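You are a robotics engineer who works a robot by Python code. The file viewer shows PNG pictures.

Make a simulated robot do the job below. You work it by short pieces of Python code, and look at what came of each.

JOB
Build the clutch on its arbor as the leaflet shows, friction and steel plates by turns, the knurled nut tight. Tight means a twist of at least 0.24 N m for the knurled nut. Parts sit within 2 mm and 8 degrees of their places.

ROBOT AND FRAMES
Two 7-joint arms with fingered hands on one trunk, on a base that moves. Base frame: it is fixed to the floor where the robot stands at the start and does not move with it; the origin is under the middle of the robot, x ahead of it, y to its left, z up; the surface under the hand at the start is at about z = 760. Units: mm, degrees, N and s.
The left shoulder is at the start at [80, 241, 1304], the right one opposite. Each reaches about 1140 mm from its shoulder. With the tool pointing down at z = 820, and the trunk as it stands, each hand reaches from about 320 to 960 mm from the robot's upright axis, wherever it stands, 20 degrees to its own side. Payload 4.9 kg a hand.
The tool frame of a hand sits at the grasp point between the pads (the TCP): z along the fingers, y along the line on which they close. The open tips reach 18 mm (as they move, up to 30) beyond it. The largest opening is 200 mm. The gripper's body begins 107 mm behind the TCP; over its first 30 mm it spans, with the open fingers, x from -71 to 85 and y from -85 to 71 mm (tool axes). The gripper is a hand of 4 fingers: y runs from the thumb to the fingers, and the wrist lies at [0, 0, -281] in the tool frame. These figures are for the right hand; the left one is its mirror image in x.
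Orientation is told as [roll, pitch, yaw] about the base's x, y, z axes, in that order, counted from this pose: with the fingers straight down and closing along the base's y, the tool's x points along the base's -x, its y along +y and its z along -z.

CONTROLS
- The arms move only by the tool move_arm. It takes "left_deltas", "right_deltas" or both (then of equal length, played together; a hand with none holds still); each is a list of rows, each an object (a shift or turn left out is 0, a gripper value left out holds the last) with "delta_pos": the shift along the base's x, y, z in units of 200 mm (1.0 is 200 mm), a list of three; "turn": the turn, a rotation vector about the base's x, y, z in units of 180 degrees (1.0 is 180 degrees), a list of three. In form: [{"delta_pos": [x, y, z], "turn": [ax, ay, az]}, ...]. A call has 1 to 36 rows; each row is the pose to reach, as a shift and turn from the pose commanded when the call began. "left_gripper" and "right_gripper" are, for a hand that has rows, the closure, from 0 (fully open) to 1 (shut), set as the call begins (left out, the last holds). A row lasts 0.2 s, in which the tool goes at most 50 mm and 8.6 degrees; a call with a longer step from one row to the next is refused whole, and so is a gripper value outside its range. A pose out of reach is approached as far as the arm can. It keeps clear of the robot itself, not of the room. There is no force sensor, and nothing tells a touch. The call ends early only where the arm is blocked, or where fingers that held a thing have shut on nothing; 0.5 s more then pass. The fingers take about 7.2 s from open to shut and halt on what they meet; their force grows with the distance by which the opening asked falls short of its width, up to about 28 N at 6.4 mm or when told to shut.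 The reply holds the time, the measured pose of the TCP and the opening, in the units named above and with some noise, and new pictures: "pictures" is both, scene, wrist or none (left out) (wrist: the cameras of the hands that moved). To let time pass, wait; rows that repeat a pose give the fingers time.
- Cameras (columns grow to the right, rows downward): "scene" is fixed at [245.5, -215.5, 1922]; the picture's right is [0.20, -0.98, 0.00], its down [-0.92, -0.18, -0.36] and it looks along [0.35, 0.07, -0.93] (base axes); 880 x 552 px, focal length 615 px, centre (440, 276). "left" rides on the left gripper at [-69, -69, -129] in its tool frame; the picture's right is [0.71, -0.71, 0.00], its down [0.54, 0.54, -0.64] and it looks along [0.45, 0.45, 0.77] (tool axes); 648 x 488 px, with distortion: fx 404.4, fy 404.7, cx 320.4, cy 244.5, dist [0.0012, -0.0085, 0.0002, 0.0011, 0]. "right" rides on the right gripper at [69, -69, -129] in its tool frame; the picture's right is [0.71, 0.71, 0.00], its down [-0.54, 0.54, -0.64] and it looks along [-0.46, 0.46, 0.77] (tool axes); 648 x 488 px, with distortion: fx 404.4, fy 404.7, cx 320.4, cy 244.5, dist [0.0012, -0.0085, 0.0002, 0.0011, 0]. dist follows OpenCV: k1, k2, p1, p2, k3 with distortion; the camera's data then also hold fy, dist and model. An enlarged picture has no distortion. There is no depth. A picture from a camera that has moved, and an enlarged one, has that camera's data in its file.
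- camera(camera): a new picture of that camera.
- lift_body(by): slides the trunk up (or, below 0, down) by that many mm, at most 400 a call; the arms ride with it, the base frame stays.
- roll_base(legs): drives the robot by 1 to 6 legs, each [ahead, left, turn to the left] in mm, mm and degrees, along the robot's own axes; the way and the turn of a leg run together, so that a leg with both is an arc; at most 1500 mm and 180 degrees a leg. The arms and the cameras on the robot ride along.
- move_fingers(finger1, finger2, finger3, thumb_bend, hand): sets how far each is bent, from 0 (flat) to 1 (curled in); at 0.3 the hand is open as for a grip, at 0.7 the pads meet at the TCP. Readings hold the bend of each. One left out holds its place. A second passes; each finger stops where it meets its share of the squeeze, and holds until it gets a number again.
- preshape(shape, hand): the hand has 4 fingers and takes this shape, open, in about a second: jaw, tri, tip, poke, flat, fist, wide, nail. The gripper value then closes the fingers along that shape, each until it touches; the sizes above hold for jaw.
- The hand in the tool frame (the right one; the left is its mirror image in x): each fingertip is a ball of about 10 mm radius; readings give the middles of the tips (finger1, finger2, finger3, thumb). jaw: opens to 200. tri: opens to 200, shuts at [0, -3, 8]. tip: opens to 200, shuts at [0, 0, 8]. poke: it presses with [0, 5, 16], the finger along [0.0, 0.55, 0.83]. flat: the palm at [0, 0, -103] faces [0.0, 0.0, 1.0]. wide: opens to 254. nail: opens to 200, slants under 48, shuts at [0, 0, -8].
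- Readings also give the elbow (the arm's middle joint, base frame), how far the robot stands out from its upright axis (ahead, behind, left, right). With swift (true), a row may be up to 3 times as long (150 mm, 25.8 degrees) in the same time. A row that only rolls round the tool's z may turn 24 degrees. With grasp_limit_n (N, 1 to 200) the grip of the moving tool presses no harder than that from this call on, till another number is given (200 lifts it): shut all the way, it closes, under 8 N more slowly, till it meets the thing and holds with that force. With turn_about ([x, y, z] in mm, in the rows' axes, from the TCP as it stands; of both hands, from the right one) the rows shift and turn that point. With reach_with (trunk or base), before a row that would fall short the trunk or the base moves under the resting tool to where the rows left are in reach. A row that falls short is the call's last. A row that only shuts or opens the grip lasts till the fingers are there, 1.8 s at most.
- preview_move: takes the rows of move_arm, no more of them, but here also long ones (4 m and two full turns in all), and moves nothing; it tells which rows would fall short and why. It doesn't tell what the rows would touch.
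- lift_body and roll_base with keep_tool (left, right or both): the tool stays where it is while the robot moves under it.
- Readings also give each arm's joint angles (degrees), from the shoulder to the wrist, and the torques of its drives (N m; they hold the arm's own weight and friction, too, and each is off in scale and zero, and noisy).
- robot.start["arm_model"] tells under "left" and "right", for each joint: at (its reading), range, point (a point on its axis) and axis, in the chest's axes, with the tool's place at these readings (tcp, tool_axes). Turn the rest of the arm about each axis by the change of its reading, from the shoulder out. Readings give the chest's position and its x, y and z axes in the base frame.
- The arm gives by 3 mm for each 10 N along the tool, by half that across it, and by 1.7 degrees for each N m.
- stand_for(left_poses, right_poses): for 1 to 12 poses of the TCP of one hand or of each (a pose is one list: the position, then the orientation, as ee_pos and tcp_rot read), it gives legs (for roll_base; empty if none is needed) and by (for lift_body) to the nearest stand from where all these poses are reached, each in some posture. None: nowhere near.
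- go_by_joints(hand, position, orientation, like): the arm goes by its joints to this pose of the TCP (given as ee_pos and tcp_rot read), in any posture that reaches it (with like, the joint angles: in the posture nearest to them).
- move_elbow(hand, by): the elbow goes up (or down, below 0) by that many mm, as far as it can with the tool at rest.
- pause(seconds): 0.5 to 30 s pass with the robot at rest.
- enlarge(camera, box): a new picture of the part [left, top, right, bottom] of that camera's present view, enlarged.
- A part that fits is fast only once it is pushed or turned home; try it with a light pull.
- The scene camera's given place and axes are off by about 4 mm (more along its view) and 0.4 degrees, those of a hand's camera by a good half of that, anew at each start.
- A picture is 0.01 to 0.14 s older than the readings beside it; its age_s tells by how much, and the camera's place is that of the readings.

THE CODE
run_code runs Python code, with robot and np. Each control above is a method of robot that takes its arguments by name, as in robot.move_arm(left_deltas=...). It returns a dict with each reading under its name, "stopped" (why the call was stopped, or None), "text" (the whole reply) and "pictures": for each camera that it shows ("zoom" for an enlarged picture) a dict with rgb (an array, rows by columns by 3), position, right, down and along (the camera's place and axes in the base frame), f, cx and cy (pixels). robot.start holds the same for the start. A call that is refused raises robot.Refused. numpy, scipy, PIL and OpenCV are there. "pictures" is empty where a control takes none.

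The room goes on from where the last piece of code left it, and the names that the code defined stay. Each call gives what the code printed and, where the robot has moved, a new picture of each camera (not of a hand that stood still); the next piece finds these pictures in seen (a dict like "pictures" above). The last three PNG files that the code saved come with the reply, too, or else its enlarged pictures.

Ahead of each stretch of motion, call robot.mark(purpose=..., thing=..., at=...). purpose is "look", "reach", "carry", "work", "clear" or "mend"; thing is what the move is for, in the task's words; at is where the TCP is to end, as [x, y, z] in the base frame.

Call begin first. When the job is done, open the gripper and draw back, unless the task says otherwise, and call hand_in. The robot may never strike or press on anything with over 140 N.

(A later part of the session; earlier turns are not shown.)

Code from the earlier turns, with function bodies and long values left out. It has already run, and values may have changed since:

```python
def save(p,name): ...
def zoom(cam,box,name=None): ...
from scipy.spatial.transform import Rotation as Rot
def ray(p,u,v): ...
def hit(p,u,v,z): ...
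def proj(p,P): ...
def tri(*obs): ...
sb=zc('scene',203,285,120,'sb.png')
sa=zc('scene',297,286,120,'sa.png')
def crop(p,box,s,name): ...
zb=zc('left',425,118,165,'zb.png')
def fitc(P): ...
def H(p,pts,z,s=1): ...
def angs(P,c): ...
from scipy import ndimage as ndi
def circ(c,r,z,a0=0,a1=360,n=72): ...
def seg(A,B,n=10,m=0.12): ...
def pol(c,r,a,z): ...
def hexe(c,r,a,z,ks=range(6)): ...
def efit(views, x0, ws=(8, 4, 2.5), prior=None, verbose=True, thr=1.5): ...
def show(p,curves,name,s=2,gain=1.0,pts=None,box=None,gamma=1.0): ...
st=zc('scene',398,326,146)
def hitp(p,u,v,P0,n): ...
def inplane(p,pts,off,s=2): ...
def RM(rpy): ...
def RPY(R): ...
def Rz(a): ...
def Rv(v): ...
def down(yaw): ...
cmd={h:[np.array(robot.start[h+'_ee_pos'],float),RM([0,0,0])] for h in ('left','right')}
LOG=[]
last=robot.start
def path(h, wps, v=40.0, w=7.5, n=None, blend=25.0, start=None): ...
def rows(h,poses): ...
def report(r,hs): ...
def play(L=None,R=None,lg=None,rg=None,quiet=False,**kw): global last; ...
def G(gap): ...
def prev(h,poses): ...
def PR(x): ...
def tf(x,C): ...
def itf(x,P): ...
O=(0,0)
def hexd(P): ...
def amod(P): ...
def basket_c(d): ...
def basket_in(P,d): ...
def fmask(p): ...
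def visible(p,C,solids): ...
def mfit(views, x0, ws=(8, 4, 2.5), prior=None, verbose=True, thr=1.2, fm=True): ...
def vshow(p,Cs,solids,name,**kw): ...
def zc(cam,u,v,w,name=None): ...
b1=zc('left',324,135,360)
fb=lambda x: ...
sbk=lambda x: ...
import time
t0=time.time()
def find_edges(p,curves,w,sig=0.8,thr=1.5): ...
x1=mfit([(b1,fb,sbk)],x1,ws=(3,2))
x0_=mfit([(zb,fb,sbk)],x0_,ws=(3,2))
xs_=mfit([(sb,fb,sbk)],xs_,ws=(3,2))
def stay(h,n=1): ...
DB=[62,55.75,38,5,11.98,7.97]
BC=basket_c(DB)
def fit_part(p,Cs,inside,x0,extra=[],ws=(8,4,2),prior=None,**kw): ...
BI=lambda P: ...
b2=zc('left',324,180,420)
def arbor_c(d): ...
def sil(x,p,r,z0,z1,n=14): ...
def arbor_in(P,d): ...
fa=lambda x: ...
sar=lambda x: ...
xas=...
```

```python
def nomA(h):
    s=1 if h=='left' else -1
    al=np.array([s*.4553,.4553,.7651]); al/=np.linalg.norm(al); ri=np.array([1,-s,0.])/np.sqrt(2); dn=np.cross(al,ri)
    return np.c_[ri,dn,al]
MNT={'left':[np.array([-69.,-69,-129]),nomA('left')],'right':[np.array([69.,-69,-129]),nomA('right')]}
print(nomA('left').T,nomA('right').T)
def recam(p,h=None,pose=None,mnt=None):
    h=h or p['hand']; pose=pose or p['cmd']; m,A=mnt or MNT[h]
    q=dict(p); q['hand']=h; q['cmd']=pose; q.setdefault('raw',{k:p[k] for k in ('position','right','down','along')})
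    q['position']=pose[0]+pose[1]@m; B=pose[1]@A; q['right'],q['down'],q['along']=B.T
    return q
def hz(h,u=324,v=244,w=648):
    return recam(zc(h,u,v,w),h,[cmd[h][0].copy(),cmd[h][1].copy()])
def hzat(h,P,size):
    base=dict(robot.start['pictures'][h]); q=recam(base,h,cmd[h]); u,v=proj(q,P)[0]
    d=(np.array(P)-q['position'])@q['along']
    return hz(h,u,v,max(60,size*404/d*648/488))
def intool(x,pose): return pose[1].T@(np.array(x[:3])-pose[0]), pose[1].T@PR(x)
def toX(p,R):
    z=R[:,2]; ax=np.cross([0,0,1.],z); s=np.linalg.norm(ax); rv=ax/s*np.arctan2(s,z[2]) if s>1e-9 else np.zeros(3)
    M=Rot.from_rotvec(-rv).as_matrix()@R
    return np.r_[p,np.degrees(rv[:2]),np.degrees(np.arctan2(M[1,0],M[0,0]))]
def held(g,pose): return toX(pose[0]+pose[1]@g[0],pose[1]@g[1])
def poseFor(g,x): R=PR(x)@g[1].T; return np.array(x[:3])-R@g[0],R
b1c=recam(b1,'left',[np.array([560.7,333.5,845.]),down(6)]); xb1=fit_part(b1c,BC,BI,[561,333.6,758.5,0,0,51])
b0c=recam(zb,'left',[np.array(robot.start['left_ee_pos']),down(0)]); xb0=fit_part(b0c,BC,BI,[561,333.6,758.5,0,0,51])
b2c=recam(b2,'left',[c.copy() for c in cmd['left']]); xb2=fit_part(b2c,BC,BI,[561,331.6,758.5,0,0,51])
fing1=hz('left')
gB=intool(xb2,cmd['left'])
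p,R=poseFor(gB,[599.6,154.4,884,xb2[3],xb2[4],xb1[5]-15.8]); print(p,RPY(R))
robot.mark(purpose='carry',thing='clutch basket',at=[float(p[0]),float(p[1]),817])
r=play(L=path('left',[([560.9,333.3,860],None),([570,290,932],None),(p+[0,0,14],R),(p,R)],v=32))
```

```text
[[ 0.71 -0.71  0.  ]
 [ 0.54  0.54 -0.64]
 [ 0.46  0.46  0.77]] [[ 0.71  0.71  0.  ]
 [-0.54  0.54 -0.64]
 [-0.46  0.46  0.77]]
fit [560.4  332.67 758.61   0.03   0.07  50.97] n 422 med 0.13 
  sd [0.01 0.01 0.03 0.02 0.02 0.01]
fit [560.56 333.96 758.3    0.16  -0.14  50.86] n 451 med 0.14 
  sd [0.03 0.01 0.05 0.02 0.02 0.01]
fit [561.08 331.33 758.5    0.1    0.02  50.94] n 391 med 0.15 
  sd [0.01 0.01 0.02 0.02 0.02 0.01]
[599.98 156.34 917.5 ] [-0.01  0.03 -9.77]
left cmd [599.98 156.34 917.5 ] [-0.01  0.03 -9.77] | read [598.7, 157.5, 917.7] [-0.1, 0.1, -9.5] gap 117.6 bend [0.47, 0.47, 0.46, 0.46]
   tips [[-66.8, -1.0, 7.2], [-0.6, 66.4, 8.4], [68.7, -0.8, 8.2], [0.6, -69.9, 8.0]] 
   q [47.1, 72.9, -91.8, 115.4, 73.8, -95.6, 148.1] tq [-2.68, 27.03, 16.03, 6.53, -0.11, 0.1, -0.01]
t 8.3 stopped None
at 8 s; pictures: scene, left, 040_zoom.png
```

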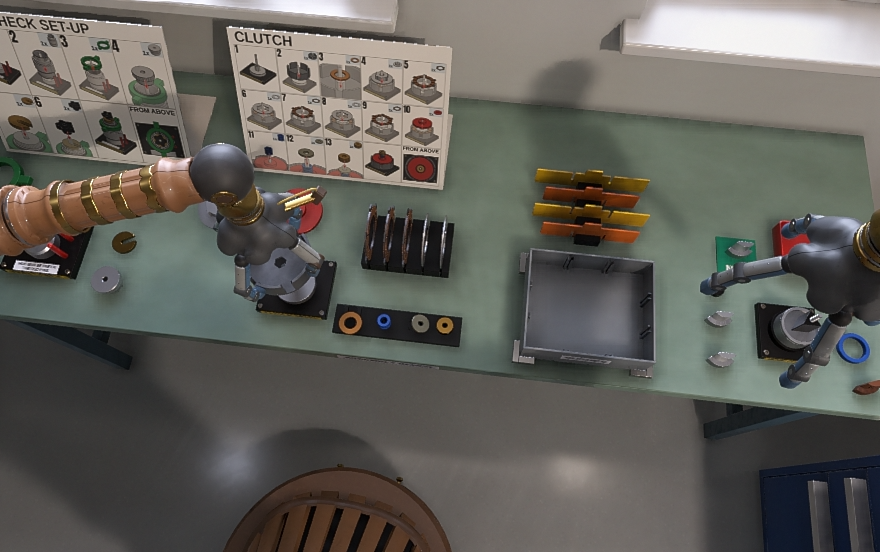

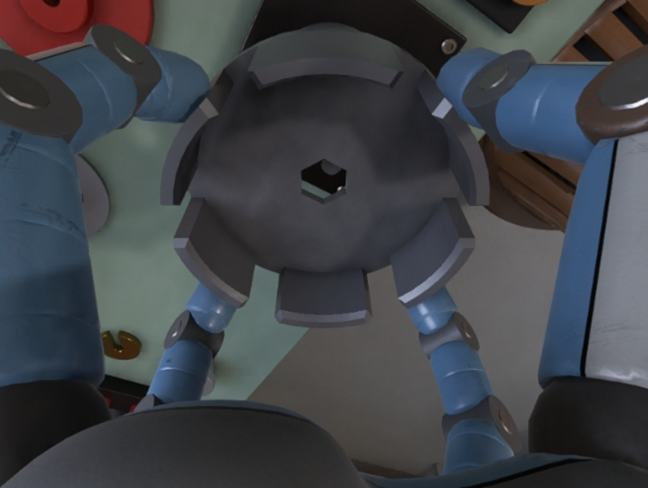

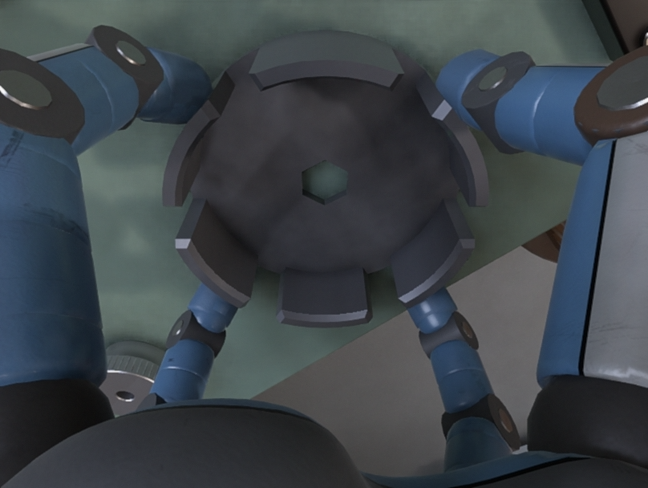

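```python
SC=robot.start['pictures']['scene']
def sz(P,size=150):
    u,v=proj(SC,P)[0]; d=(np.array(P)-SC['position'])@SC['along']; return zc('scene',u,v,size*615/d*880/552)
DA=[11.65,26.9,8.1,30,4.8,90.4,4.0]
AC=arbor_c(DA); AI=lambda P:arbor_in(P,DA)
s3=sz([600,148,880],170)
xb3s=fit_part(s3,BC,BI,[600.3,148.6,882.5,-.3,-.1,34.5],ws=(10,6,3,2),fm=False)
b3=hz('left',324,170,420); xb3=fit_part(b3,BC,BI,held(gB,cmd['left']))
XA=np.array([599.4,154.2,783.5,0.05,0.05,35.1])
vshow(s3,[tf(xb3s,C) for C in BC],[lambda S:BI(itf(xb3s,S))],'o.png',s=1.5)
b3z=hz('left',324,180,90)
show(b3,[tf(XA,C) for C in AC],'o2.png',gamma=.7,s=1.5)
show(b3z,[tf(XA,C) for C in AC],'o3.png',gamma=.7,s=1)
```

```text
fit [599.93 150.24 884.09  -0.41   0.18  34.8 ] n 278 med 0.19 
  sd [0.09 0.09 0.26 0.04 0.03 0.02]
fit [599.69 154.32 883.78   0.12   0.01  35.12] n 378 med 0.11 
  sd [0.01 0.01 0.02 0.02 0.02 0.01]
at 8 s; pictures: o.png, o2.png, o3.png
```

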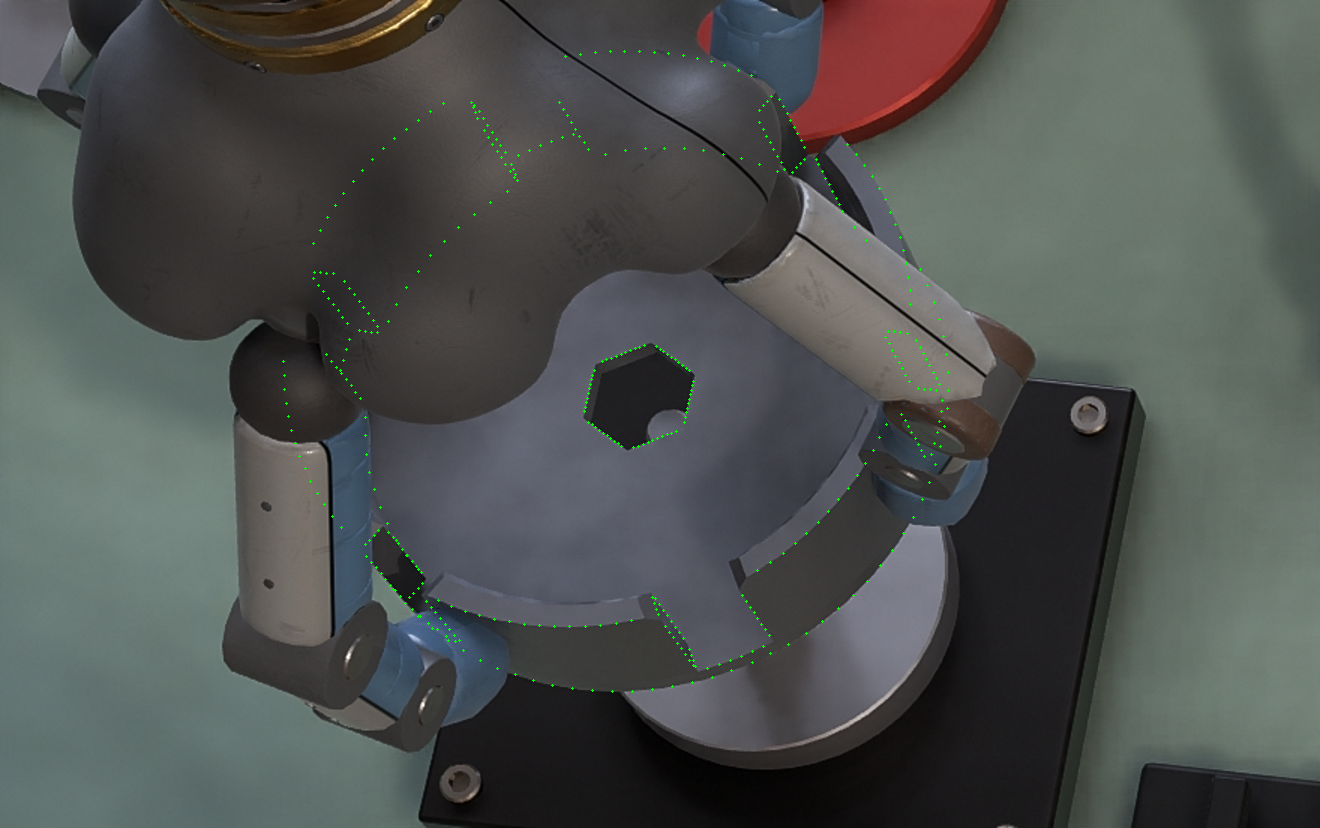

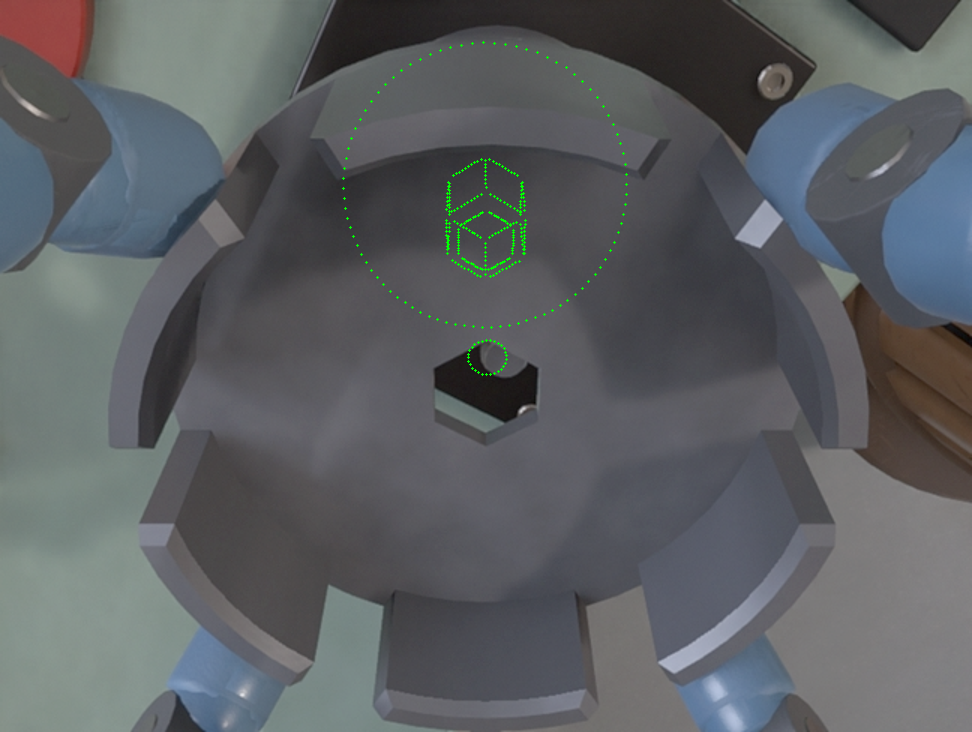

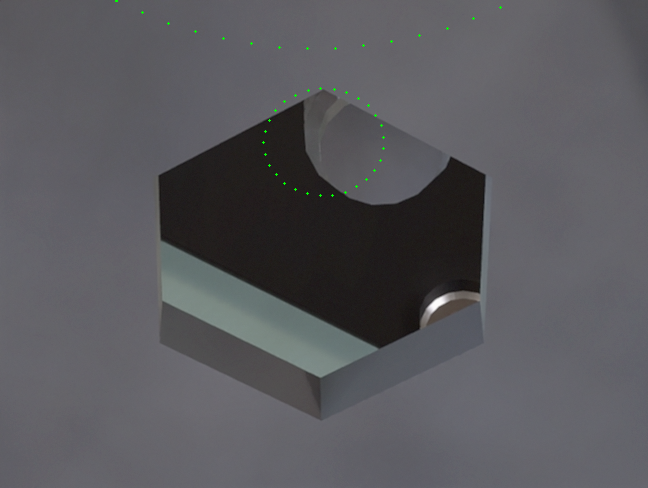

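```python
# scene camera -> left command frame
Rsc=PR([0,0,0,0.08,0.03,0.45])@PR([0,0,0,-0.35,0.0,0]).T
tsc=xb3[:3]-Rsc@xb3s[:3]
print('basket on table',Rsc@xs_[:3]+tsc, xb1[:3])
def resc(p):
    q=dict(p); raw=q.setdefault('raw',{k:p[k] for k in ('position','right','down','along')})
    q['position']=Rsc@raw['position']+tsc
    for k in ('right','down','along'): q[k]=Rsc@raw[k]
    return q
sac=resc(sa); occ=lambda S:BI(itf(xb3,S))
V=[(sac,lambda x:[tf(x,C) for C in arbor_c(x[6:])[1:]]+sil(x,sac,x[10],x[9]+2,x[11]-3),sar),
   (b3z,lambda x:[tf(x,circ(O,x[12],x[11],0,360,80))],lambda x:[occ])]
xa2=mfit(V,[597.6,150.6,787.5,0.08,0.0,35,*DA],ws=(12,6,3,2),prior=lambda x:[(x[3]-.08)*20,(x[4]-0.0)*20],fm=False)
show(b3z,[tf(xa2,C) for C in arbor_c(xa2[6:])],'o3.png',gamma=.7,s=1)
show(b3,[tf(xa2,C) for C in arbor_c(xa2[6:])+[circ(O,40,-14)]],'o2.png',gamma=.7,s=3,box=[200,0,450,150])
vshow(sac,[tf(xa2,C) for C in arbor_c(xa2[6:])+[circ(O,40,-14)]],sar(xa2),'o.png',s=2,box=[250,90,600,420])
```

```text
basket on table [561.43 332.19 757.99] [560.4  332.67 758.61]
fit [597.72 150.48 788.58   0.07  -0.08  35.03  11.56  27.03   8.04  30.1    4.74  89.94   3.98] n 265 med 0.14 
  sd [0.04 0.03 0.13 0.02 0.03 0.11 0.01 0.1  0.02 0.1  0.02 0.12 0.01]
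at 8 s; pictures: o3.png, o2.png, o.png
```

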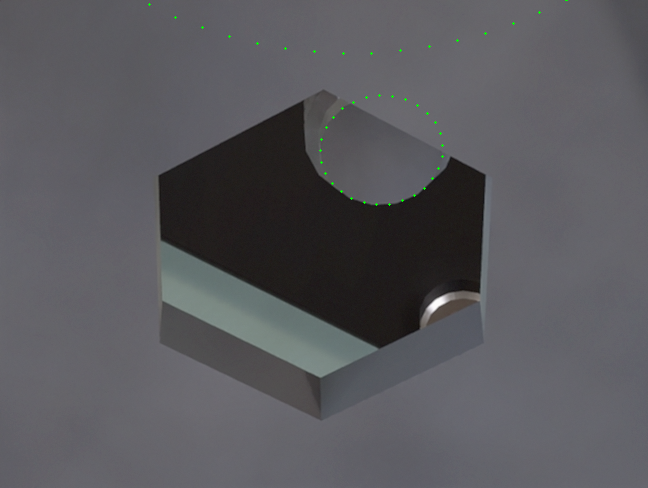

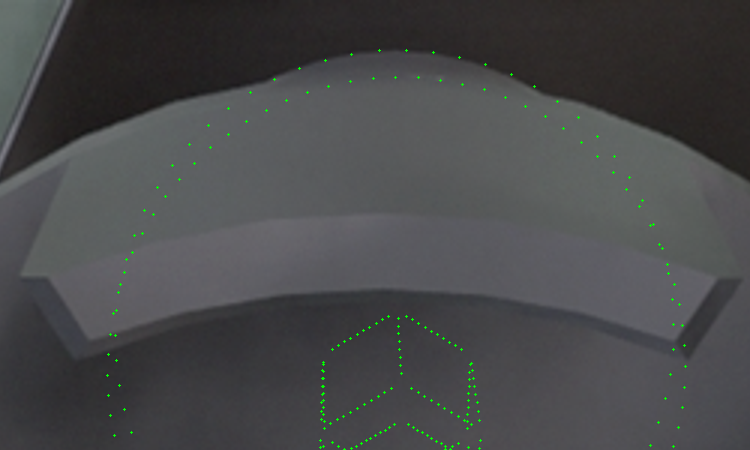

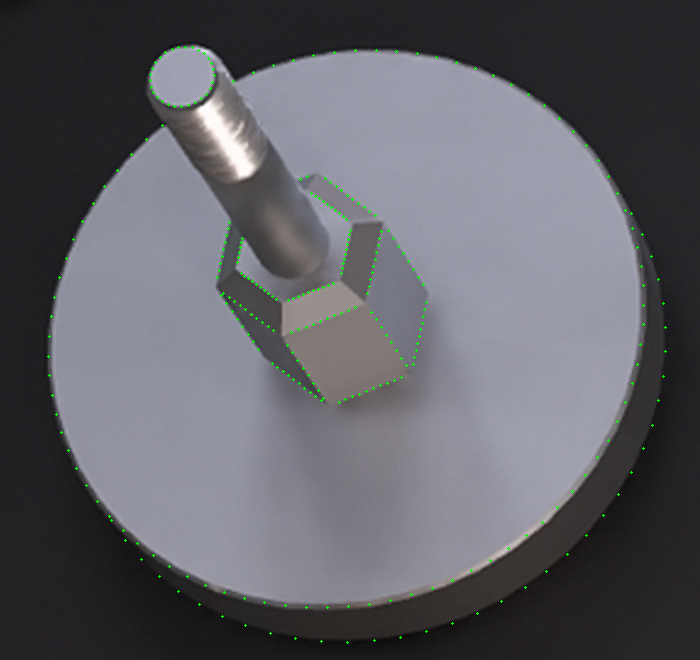

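```python
DA=[11.55,27,8.05,30,4.8,90,4.0]; AC=arbor_c(DA)
XA=np.array([597.65,150.45,788.6,0.08,0.0,35.03])
gB=intool(xb3,cmd['left'])
def over(g,z,yaw,XA_=None):
    X=XA if XA_ is None else XA_
    return poseFor(g,[X[0],X[1],z,X[3],X[4],yaw])
L=path('left',[over(gB,881.5,35.03)],v=4)+path('left',[over(gB,819,35.03)],v=16,start=over(gB,881.5,35.03))
r=play(L=L)
b4=hz('left',324,190,440); xb4=fit_part(b4,BC,BI,held(gB,cmd['left']),extra=[lambda S:AI(itf(XA,S))])
def studfit(occ=[],X0=None,scene=True,z0=35):
    X0=XA if X0 is None else X0
    q=hzat('left',X0[:3]+[0,0,65],65)
    f=lambda x:[tf(x,circ(O,4.0,90,0,360,60))]+sil(x,q,4.8,z0,88,30)+[tf(x,C) for C in hexe(O,8.05,30,30)]
    x=mfit([(q,f,lambda x:[lambda S:AI(itf(x,S))]+occ)],X0,ws=(10,5,2.5),prior=lambda x:[(x[3]-X0[3])*50,(x[4]-X0[4])*50,(x[2]-X0[2])*50,(x[5]-X0[5])*1],fm=False)
    show(q,f(x),'o.png',gamma=.7,s=1.5)
    return x
xa4=studfit([lambda S:BI(itf(xb4,S))])
s4=resc(sz(xb4[:3]+[0,0,15],170)); xb4s=fit_part(s4,BC,BI,xb4,ws=(6,3,2),fm=False)
```

```text
left cmd [597.94 152.49 852.71] [-0.05  0.01 -9.86] | read [596.1, 154.7, 854.0] [-0.2, 0.1, -9.5] gap 117.5 bend [0.47, 0.47, 0.46, 0.46]
   tips [[-67.4, 0.3, 8.3], [0.0, 66.6, 8.1], [68.7, -0.8, 8.2], [0.6, -69.9, 8.0]] 
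   q [47.4, 69.2, -97.2, 113.0, 68.2, -91.5, 147.0] tq [-2.57, 26.22, 16.78, 8.07, -0.1, 0.16, 0.07]
t 10.4 stopped None
fit [597.6  150.59 819.01   0.06   0.02  35.12] n 384 med 0.15 
  sd [0.01 0.01 0.02 0.02 0.02 0.01]
fit [598.19 150.63 788.6    0.46  -0.13  34.98] n 156 med 0.34 
  sd [0.04 0.04 0.01 0.03 0.03 0.36]
fit [597.6  150.47 819.51  -0.1    0.26  35.32] n 281 med 0.15 
  sd [0.08 0.08 0.24 0.04 0.03 0.02]
at 10 s; pictures: scene, left, o.png
```

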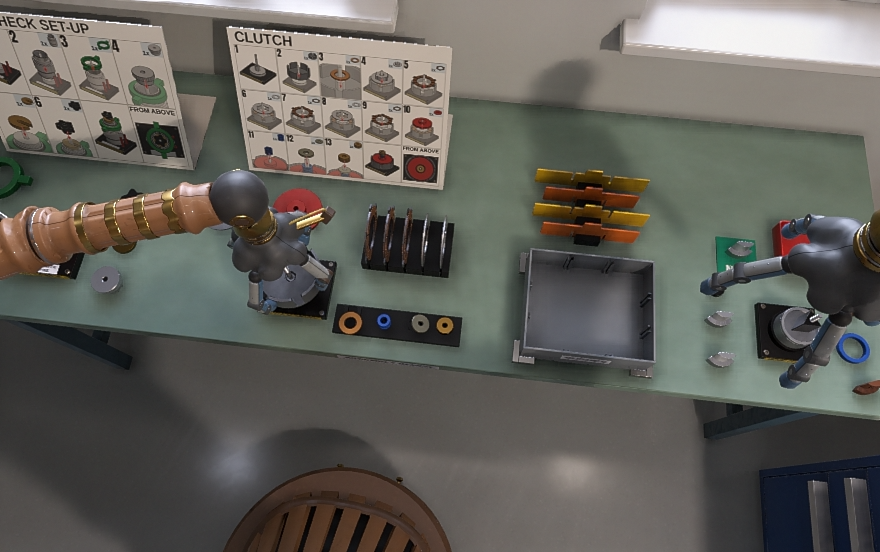

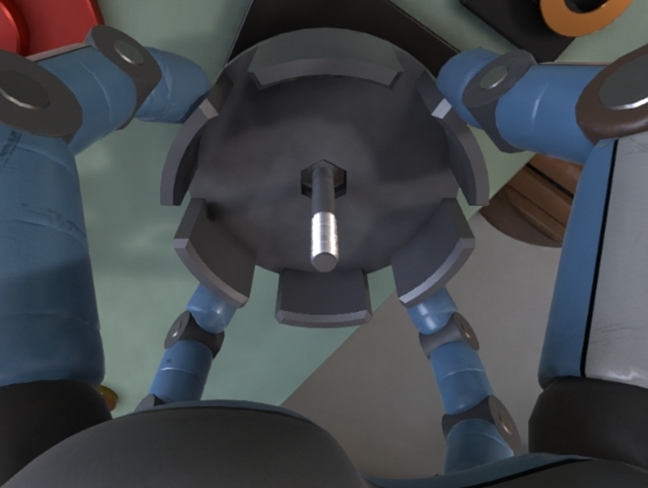

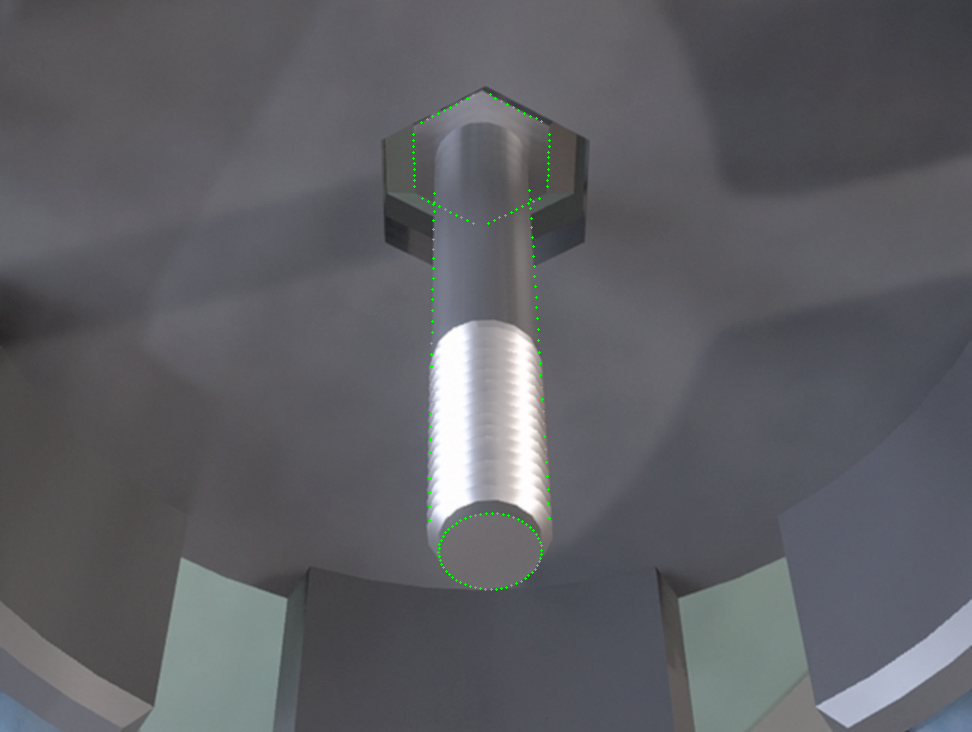

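```python
def toolcam(h):
    return recam(dict(robot.start['pictures'][h]),h,[np.zeros(3),np.eye(3)])
def mirror(p,ax):
    q=dict(p)
    for k in ('position','right','down','along'):
        v=np.array(p[k]).copy(); v[ax]*=-1; q[k]=v
    return q
TL=toolcam('left')
print('gap118 distal',tri((TL,127,50),(mirror(TL,0),466,329)),'mid',tri((TL,22,88),(mirror(TL,0),508,422)))
print('gap146 distal',tri((TL,82,20),(mirror(TL,0),480,346)),'mid',tri((TL,-5,82),(mirror(TL,0),513,430)))
print('gap200 distal',tri((TL,25,15),(mirror(TL,0),491,358)))
XA[:2]=[597.95,150.45]; gB=intool(xb4,cmd['left'])
r=play(L=path('left',[over(gB,788.4,35.0)],v=5))
b5=hz('left',324,190,440); xb5=fit_part(b5,BC,BI,held(gB,cmd['left']),extra=[lambda S:AI(itf(XA,S))])
xa5=studfit([lambda S:BI(itf(xb5,S))])
s5=resc(sz(xb5[:3]+[0,0,15],170)); xb5s=fit_part(s5,BC,BI,xb5,ws=(6,3,2),fm=False)
```

```text
gap118 distal (array([-84.9 , -10.31, -10.93]), [0.06, 0.06]) mid (array([-89.69, -12.18, -53.94]), [0.08, 0.08])
gap146 distal (array([-96.16, -10.03, -14.15]), [0.37, 0.37]) mid (array([-92.95, -11.64, -55.94]), [0.27, 0.27])
gap200 distal (array([-105.06,   -7.09,  -18.11]), [2.92, 2.92])
left cmd [598.28 152.34 822.1 ] [-0.03 -0.01 -9.98] | read [595.8, 154.3, 822.5] [0.0, 0.2, -10.0] gap 117.5 bend [0.47, 0.47, 0.46, 0.46]
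   tips [[-67.4, 0.3, 8.3], [0.0, 66.6, 8.1], [68.7, -0.8, 8.2], [0.6, -69.9, 8.0]] 
   q [47.5, 67.4, -99.7, 111.1, 65.6, -89.5, 145.6] tq [-1.71, 26.04, 15.96, 8.51, 0.05, 0.17, 0.1]
t 12.4 stopped None
fit [597.98 150.49 788.41   0.11  -0.04  34.99] n 349 med 0.13 
  sd [0.01 0.01 0.02 0.02 0.02 0.01]
fit [598.21 150.78 788.6    0.36  -0.21  34.98] n 158 med 0.36 
  sd [0.04 0.04 0.01 0.04 0.04 0.42]
fit [597.77 150.34 788.29   0.05   0.27  34.88] n 262 med 0.15 
  sd [0.08 0.08 0.25 0.04 0.03 0.02]
at 12 s; pictures: scene, left, o.png
```

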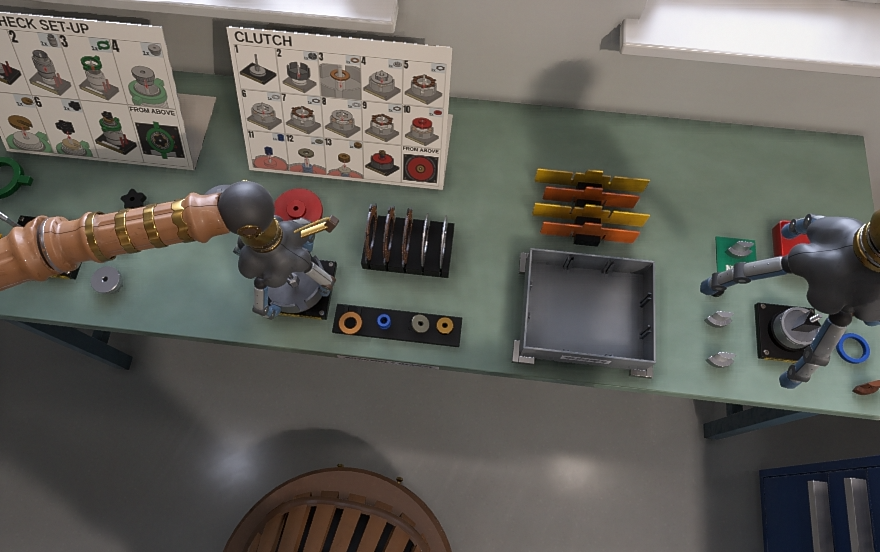

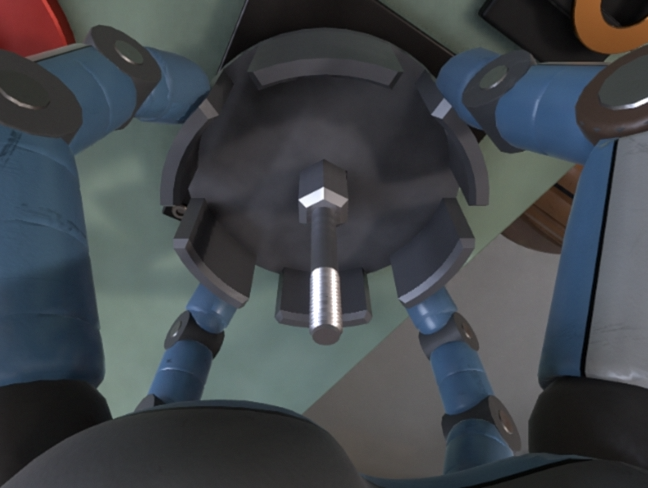

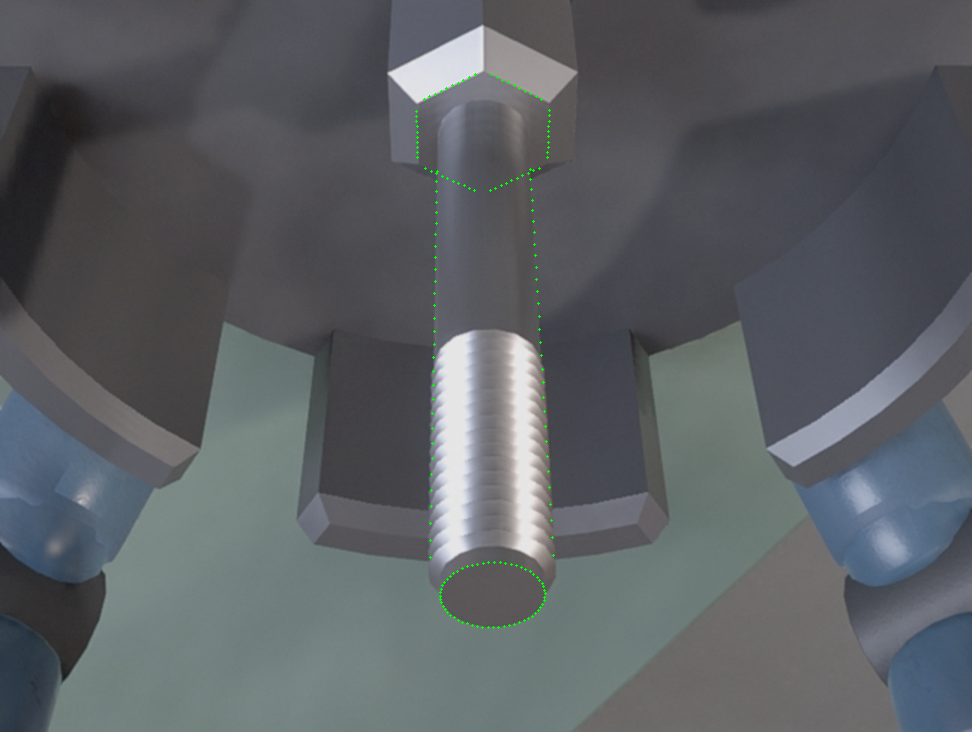

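```python
XB=xb5.copy(); XB[2]=788.5
def ring_c(ro,ri,t,n=60): return [circ(O,ro,t,0,354,n),circ(O,ri,t,0,354,n),circ(O,ro,0,0,354,n),circ(O,ri,0,0,354,n)]
def ring_in(P,ro,ri,t):
    r=np.hypot(P[...,0],P[...,1]); return (r<ro-.1)&(r>ri+.1)&(P[...,2]>.1)&(P[...,2]<t-.1)
w0=hz('left',600,35,110); stc=resc(st)
f=lambda x:[tf(x,C) for C in ring_c(*x[6:9])]; so=lambda x:[lambda S:ring_in(itf(x,S),*x[6:9])]
for z in (772,776,780): print(z,fitc(H(stc,[(127,386),(232,286),(332,382),(230,483)],z,1.5)))
c,_,_=fitc(H(stc,[(127,386),(232,286),(332,382),(230,483)],777,1.5))
xw=mfit([(stc,f,so),(w0,f,so)],[*c,774.5,0,0,0,22,12.3,2.5],ws=(25,12,6,3),prior=lambda x:[x[3]*20,x[4]*20,x[5]*20,(x[8]-2.5)*5])
vshow(w0,f(xw),so(xw),'o.png',s=1,gamma=.7)
```

```text
772 (array([544.95,  26.04]), np.float64(22.045638612481174), np.float64(0.0023902001568534338))
776 (array([543.92,  25.18]), np.float64(21.968764204478624), np.float64(0.002381865391590138))
780 (array([542.88,  24.31]), np.float64(21.891889796466952), np.float64(0.0023735306263897374))
fit [543.94  25.2  775.84   1.96   0.01   0.    21.62  12.43   0.  ] n 328 med 0.28 
  sd [0.01 0.01 0.04 0.18 0.02 0.02 0.01 0.01 0.02]
at 12 s; pictures: o.png
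```

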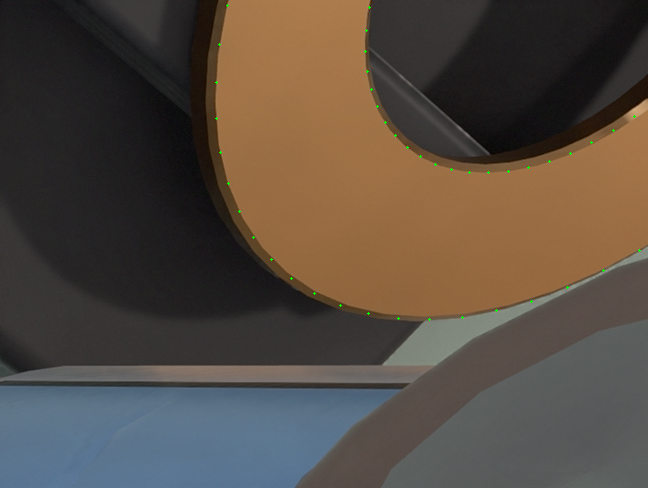

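```python
robot.mark(purpose='clear',thing='clutch basket',at=[598,152,875])
p0=cmd['left'][0].copy()
r=play(L=stay('left',3)+path('left',[(p0+[0,0,53],None)],v=25),lg=G(138),quiet=True)
b6=hz('left',324,140,400); xb6=fit_part(b6,BC,BI,XB,extra=[lambda S:AI(itf(XA,S))])
robot.mark(purpose='reach',thing='thrust washer',at=[544,25,783])
r=play(L=path('left',[([598,150,912],None),([560,70,905],down(12)),([544,25.2,870],down(20)),([544,25.2,806],None)],v=28),lg=G(82),grasp_limit_n=10)
```

```text
fit [597.45 150.31 787.91   0.13  -0.12  35.03] n 375 med 0.11 
  sd [0.01 0.01 0.03 0.03 0.03 0.01]
left cmd [544.   25.2 806. ] [ 0.  0. 20.] | read [555.8, 62.5, 895.5] [0.1, 0.2, 13.4] gap 81.1 bend [0.54, 0.54, 0.54, 0.54]
   tips [[-50.9, -0.2, 7.8], [0.0, 51.3, 8.4], [49.6, -0.2, 8.2], [-0.1, -51.1, 8.0]] 
   q [35.7, 49.8, -78.5, 117.2, 56.1, -115.4, 172.8] tq [-2.25, 22.49, 10.91, 8.99, -0.02, 0.07, 0.0]
t 17.2 stopped None
at 17 s; pictures: scene, left, 058_zoom.png
```

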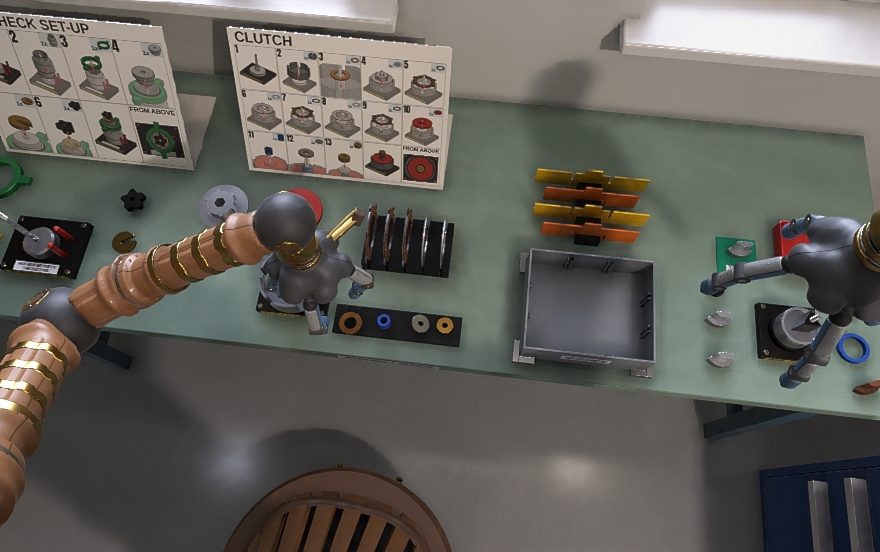

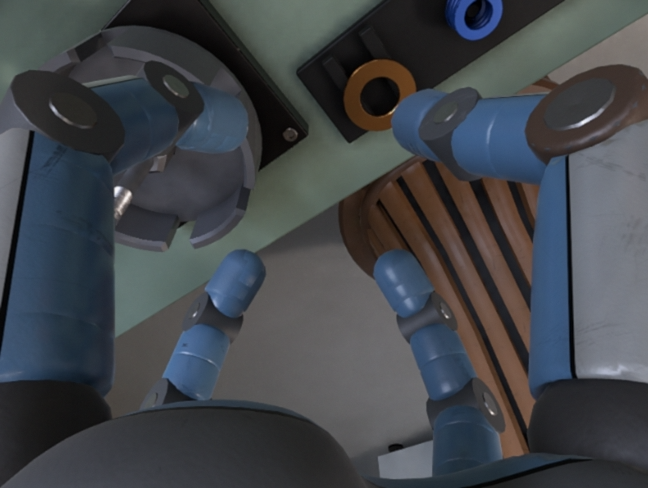

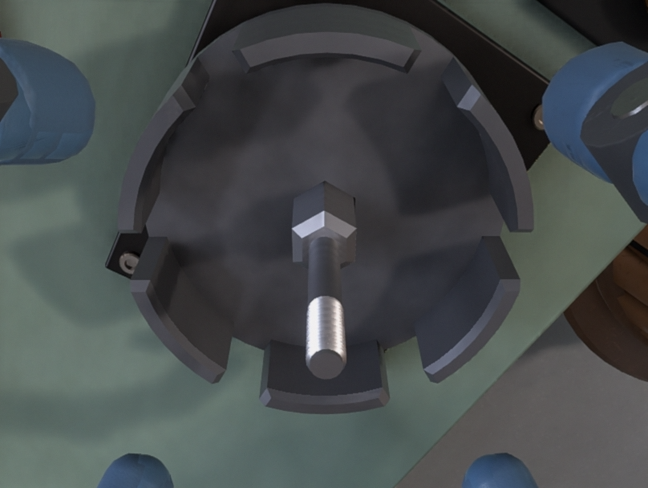

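```python
print(last['text'])
AM=robot.start['arm_model']
def fk(h,q):
    m=AM[h]; p=np.array(m['tcp'],float); R=np.array(m['tool_axes'],float).T; pts=np.array(m['point'],float)
    for i in range(6,-1,-1):
        a=np.array(m['axis'][i]); Q=Rv(a/np.linalg.norm(a)*(q[i]-m['at'][i])); o=np.array(m['point'][i])
        p=o+Q@(p-o); R=Q@R; pts[i:]=o+(pts[i:]-o)@Q.T
    return p,R,pts
def fkw(h,r,q=None):
    p,R,pts=fk(h,q if q is not None else r[h+'_joint angles']); C=np.array(r['chest axes']).T; c=np.array(r['chest position'])
    return c+C@p,C@R,c+pts@C.T
for c_,r_ in LOG:
    p,R,_=fkw('left',r_); print(np.array(r_['left_ee_pos'])-c_['left'][0],p-r_['left_ee_pos'],RPY(R),r_['chest position'])
cmd['left']=[np.array(last['left_ee_pos'])+[1.9,-1.4,-0.4],RM(last['left_tcp_rot'])]
prev('left',[(np.array([544,25.2,880.]),down(-70)),(np.array([544,25.2,783.]),down(-70)),(np.array([544,25.2,905.]),down(-70)),(np.array([598,150,905.]),down(-70)),(np.array([598,150,830.]),down(-70))])
print('gap81 distal',tri((TL,174,85),(mirror(TL,0),446,313)),'mid',tri((TL,73,109),(mirror(TL,0),490,403)))
b7=hz('left',150,135,330); xb7=fit_part(b7,BC,BI,XB,extra=[lambda S:AI(itf(XA,S))],ws=(12,8,4,2))
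w1=hz('left',380,95,130)
sp0=hz('left',475,20,108)
```

```text
time_s: 17.2
left_ee_pos: [555.8, 62.5, 895.5]
left_tcp_rot: [0.1, 0.2, 13.4]
left_finger_gap: 81.1
left_shape: jaw
left_bend: [0.54, 0.54, 0.54, 0.54]
left_fingertips: [[-50.9, -0.2, 7.8], [0.0, 51.3, 8.4], [49.6, -0.2, 8.2], [-0.1, -51.1, 8.0]]
left_joint angles: [35.7, 49.8, -78.5, 117.2, 56.1, -115.4, 172.8]
left_joint torques: [-2.25, 22.49, 10.91, 8.99, -0.02, 0.07, 0.0]
left_elbow: [384.0, 411.1, 1019.0]
left hand out of reach, approached as far as the arm can: row 7 (row 7: joint 6, 7 at its end (1 is at the shoulder); short by 25.0 mm and 4.0 degrees)
right_ee_pos: [607.4, -631.1, 1118.5]
right_tcp_rot: [0.1, 0.2, 0.0]
right_finger_gap: 199.8
right_shape: jaw
right_bend: [0.3, 0.3, 0.3, 0.3]
right_fingertips: [[108.7, -0.5, 7.6], [-0.9, 108.9, 8.1], [-108.7, -0.3, 8.5], [0.4, -110.2, 8.2]]
right_joint angles: [79.6, 89.5, -76.9, 91.9, -90.1, 103.1, 102.2]
right_joint torques: [-0.06, 38.96, 18.76, -2.09, 0.42, -0.05, 0.5]
right_elbow: [199.6, -674.2, 1310.8]
left joints allow a turn about the tool's z of: [360.0, 0.0]
trunk travel left (down, up): [-322.0, 518.0]
robot x, y, heading: [0.5, 0.4, -0.1]
stands out: [727.0, 300.0, 494.0, 752.0]
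chest position: [4.9, -2.6, 1303.3]
chest axes: [[1.0, 0.0001, -0.004], [-0.0001, 1.0, 0.0018], [0.004, -0.0018, 1.0]]
[-1.9  1.2  0. ] [-3.37  0.67  2.47] [ 0.06 -0.36  6.  ] [4.4, -1.1, 1303.1]
[-2.1 -0.3  1.4] [-3.4   3.33  2.19] [ 0.14 -0.3   5.88] [4.8, -0.1, 1304.5]
[-2.1  2.2 -0.4] [-3.3   1.71  3.93] [ 0.04 -0.35  5.89] [4.8, 0.3, 1304.5]
[-1.28  1.16  0.2 ] [-4.83  0.7   3.01] [-0.09  0.01 -9.64] [5.9, -2.1, 1304.8]
[-1.84  2.21  1.29] [-4.29 -0.18  3.07] [-0.26 -0.05 -9.57] [6.0, -1.3, 1304.1]
[-2.48  1.96  0.4 ] [-3.91  0.66  3.  ] [ -0.12   0.03 -10.01] [5.9, -1.3, 1304.4]
[-2.98  1.96  1.2 ] [-2.9  -0.64  2.09] [ -0.04  -0.28 -10.09] [5.0, -2.2, 1303.4]
[11.8 37.3 89.5] [-4.19  0.56  1.96] [-0.06  0.03 13.42] [4.9, -2.6, 1303.3]
every row is in reach
left fingertips at the last pose, as now bent (base frame): [[613.0, 103.0, 823.0], [644.0, 168.0, 822.0], [579.0, 198.0, 822.0], [548.0, 134.0, 823.0]]
gap81 distal (array([-70.74,  -9.77,  -9.08]), [0.54, 0.54]) mid (array([-82.2 , -10.82, -48.42]), [0.05, 0.05])
fit [598.28 151.88 789.09   0.32  -0.03  34.97] n 242 med 0.11 
  sd [0.01 0.02 0.04 0.03 0.03 0.01]
at 17 s; pictures: scene, 062_zoom.png, 063_zoom.png, 064_zoom.png
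```

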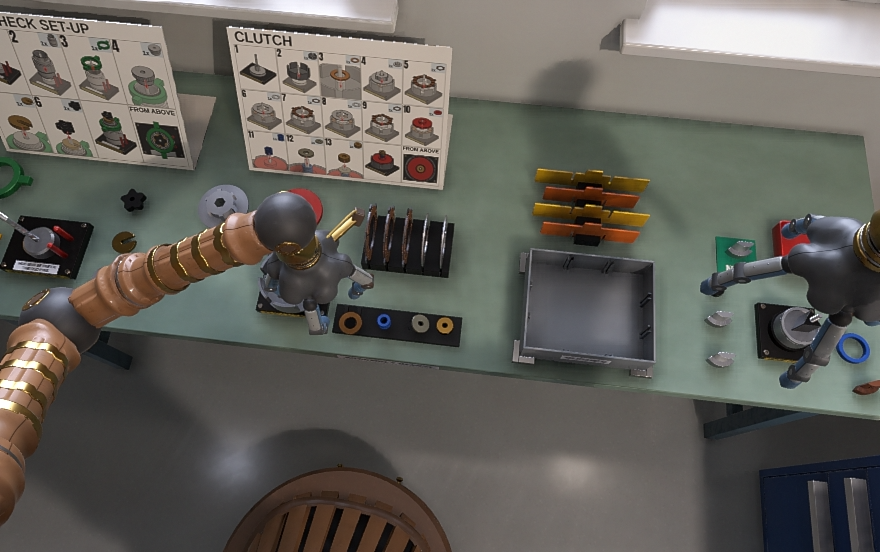

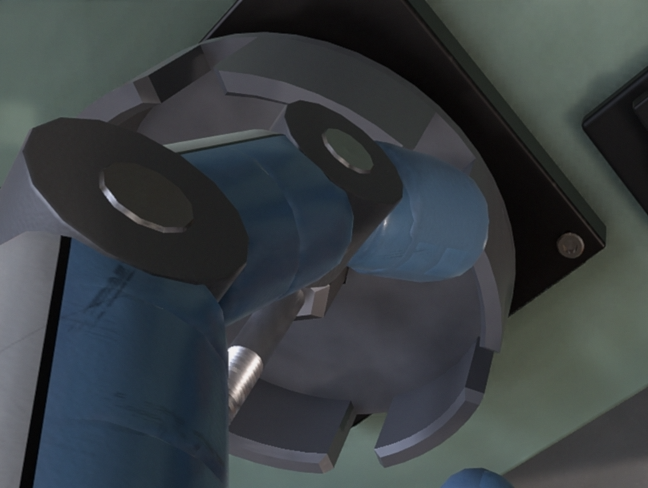

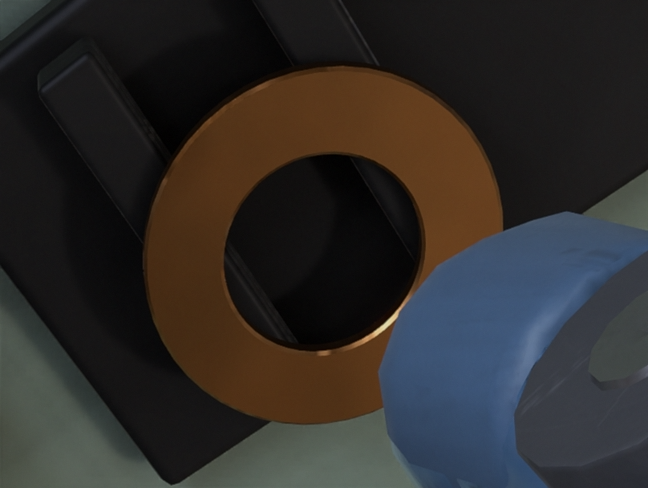

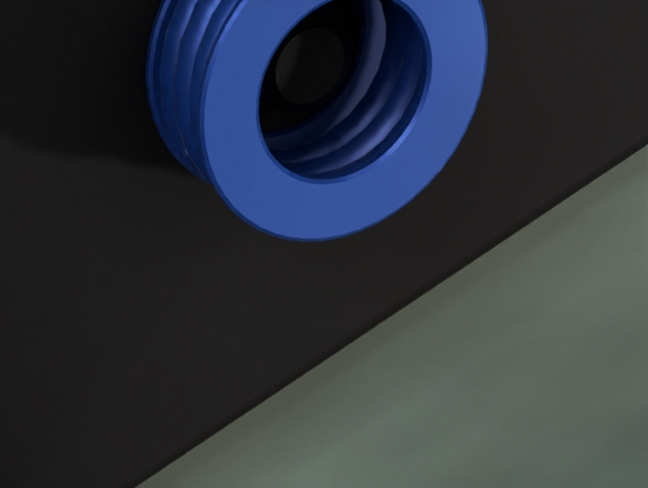

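```python
XB=np.array([597.7,150.4,788.2,0.12,-0.08,35.02])
def resync(h,xmeas,xref):
    Q=PR(xref)@PR(xmeas).T
    cmd[h]=[np.array(xref[:3])+Q@(cmd[h][0]-xmeas[:3]),Q@cmd[h][1]]
resync('left',xb7,XB); print(cmd['left'][0],RPY(cmd['left'][1]))
w1=recam(w1,'left',[c.copy() for c in cmd['left']]); sp0=recam(sp0,'left',[c.copy() for c in cmd['left']])
ft=lambda x:[tf(x,C) for C in (circ(O,x[6],0,0,354,60),circ(O,x[7],0,0,354,60))]
xw=mfit([(w1,ft,lambda x:[])],[544,25.2,775.8,0,0,0,21.6,12.4],ws=(20,10,5,2),prior=lambda x:[x[3]*20,x[4]*20,x[5]*20,(x[6]-21.6)*50])
_play=play
def play(L=None,R=None,check=True,**kw):
    if check:
        a={}
        if L and R:
            n=max(len(L),len(R)); L=L+[L[-1]]*(n-len(L)); R=R+[R[-1]]*(n-len(R))
        if L: a['left_deltas']=rows('left',L)
        if R: a['right_deltas']=rows('right',R)
        t=robot.preview_move(**a)['text']
        if 'every row is in reach' not in t or 'fall short' in t: raise RuntimeError('preview: '+t)
    r=_play(L=L,R=R,**kw)
    if r['stopped'] or 'out of reach' in r['text'] or 'short' in r['text']: raise RuntimeError(r['text'])
    return r
robot.mark(purpose='reach',thing='thrust washer',at=[544,25,783])
r=play(L=path('left',[([544,25.2,858],down(-70)),([544,25.2,800],None)],v=28))
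```

```text
[557.1   59.96 894.5 ] [-0.11  0.2  13.45]
fit [545.73  24.8  781.02   0.    -0.    -0.    21.6   11.89] n 106 med 0.09 
  sd [0.04 0.01 0.1  0.02 0.01 0.01 0.01 0.01]
left cmd [544.   25.2 800. ] [  0.   0. -70.] | read [542.9, 27.3, 801.9] [-0.1, -0.5, -69.9] gap 81.0 bend [0.54, 0.54, 0.54, 0.54]
   tips [[-49.5, 0.3, 8.3], [0.0, 51.3, 8.4], [50.8, -0.3, 8.4], [-0.1, -51.1, 8.0]] 
   q [33.9, 65.8, -102.2, 112.1, 62.9, -87.9, 101.1] tq [-1.7, 22.32, 11.39, 7.4, -0.23, 0.19, 0.05]
t 20.7 stopped None
at 21 s; pictures: scene, left
```

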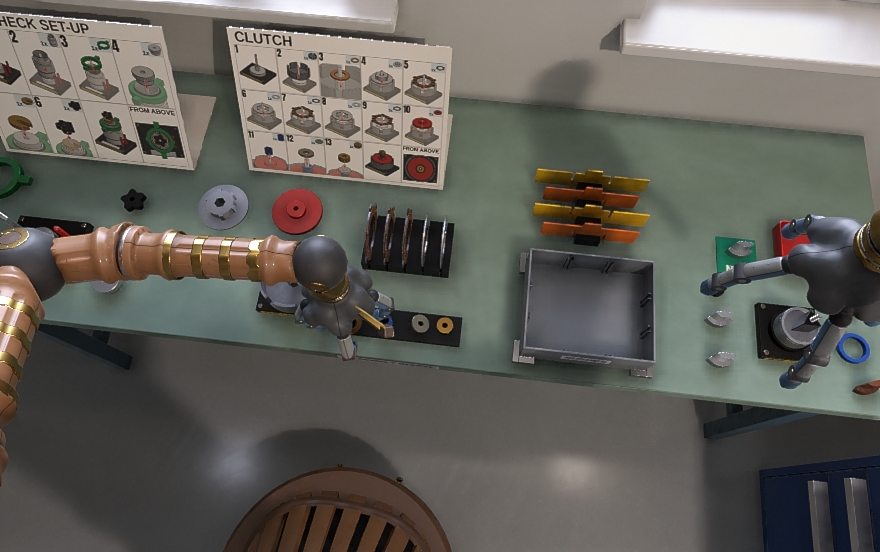

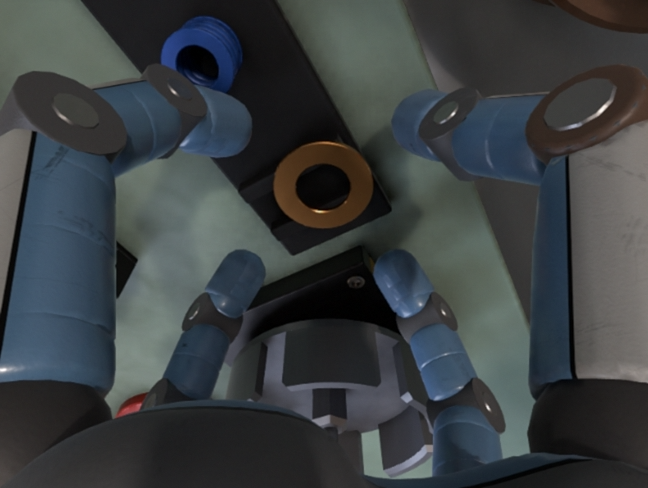

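```python
w2=hz('left',315,190,190); sp1=hz('left',200,55,140); b8=hz('left',330,380,290)
xb8=fit_part(b8,BC,BI,XB,ws=(10,6,3,2))
ft=lambda x:[tf(x,C) for C in (circ(O,x[6],0,0,354,60),circ(O,x[7],0,0,354,60))]
show(w2,ft([544,25.2,775.8,0,0,0,21.6,12.4]),'o.png',gamma=.5,s=2)
c,_,_=fitc(H(stc,[(473,361),(531,306),(588,361),(530,416)],790,1.5))
show(sp1,ft([*c,790,0,0,0,11.8,7.3]),'o2.png',gamma=.5,s=1.5)
```

```text
fit [596.15 149.43 789.     0.52  -0.11  34.98] n 210 med 0.15 
  sd [0.02 0.04 0.03 0.01 0.02 0.01]
at 21 s; pictures: o.png, o2.png
```

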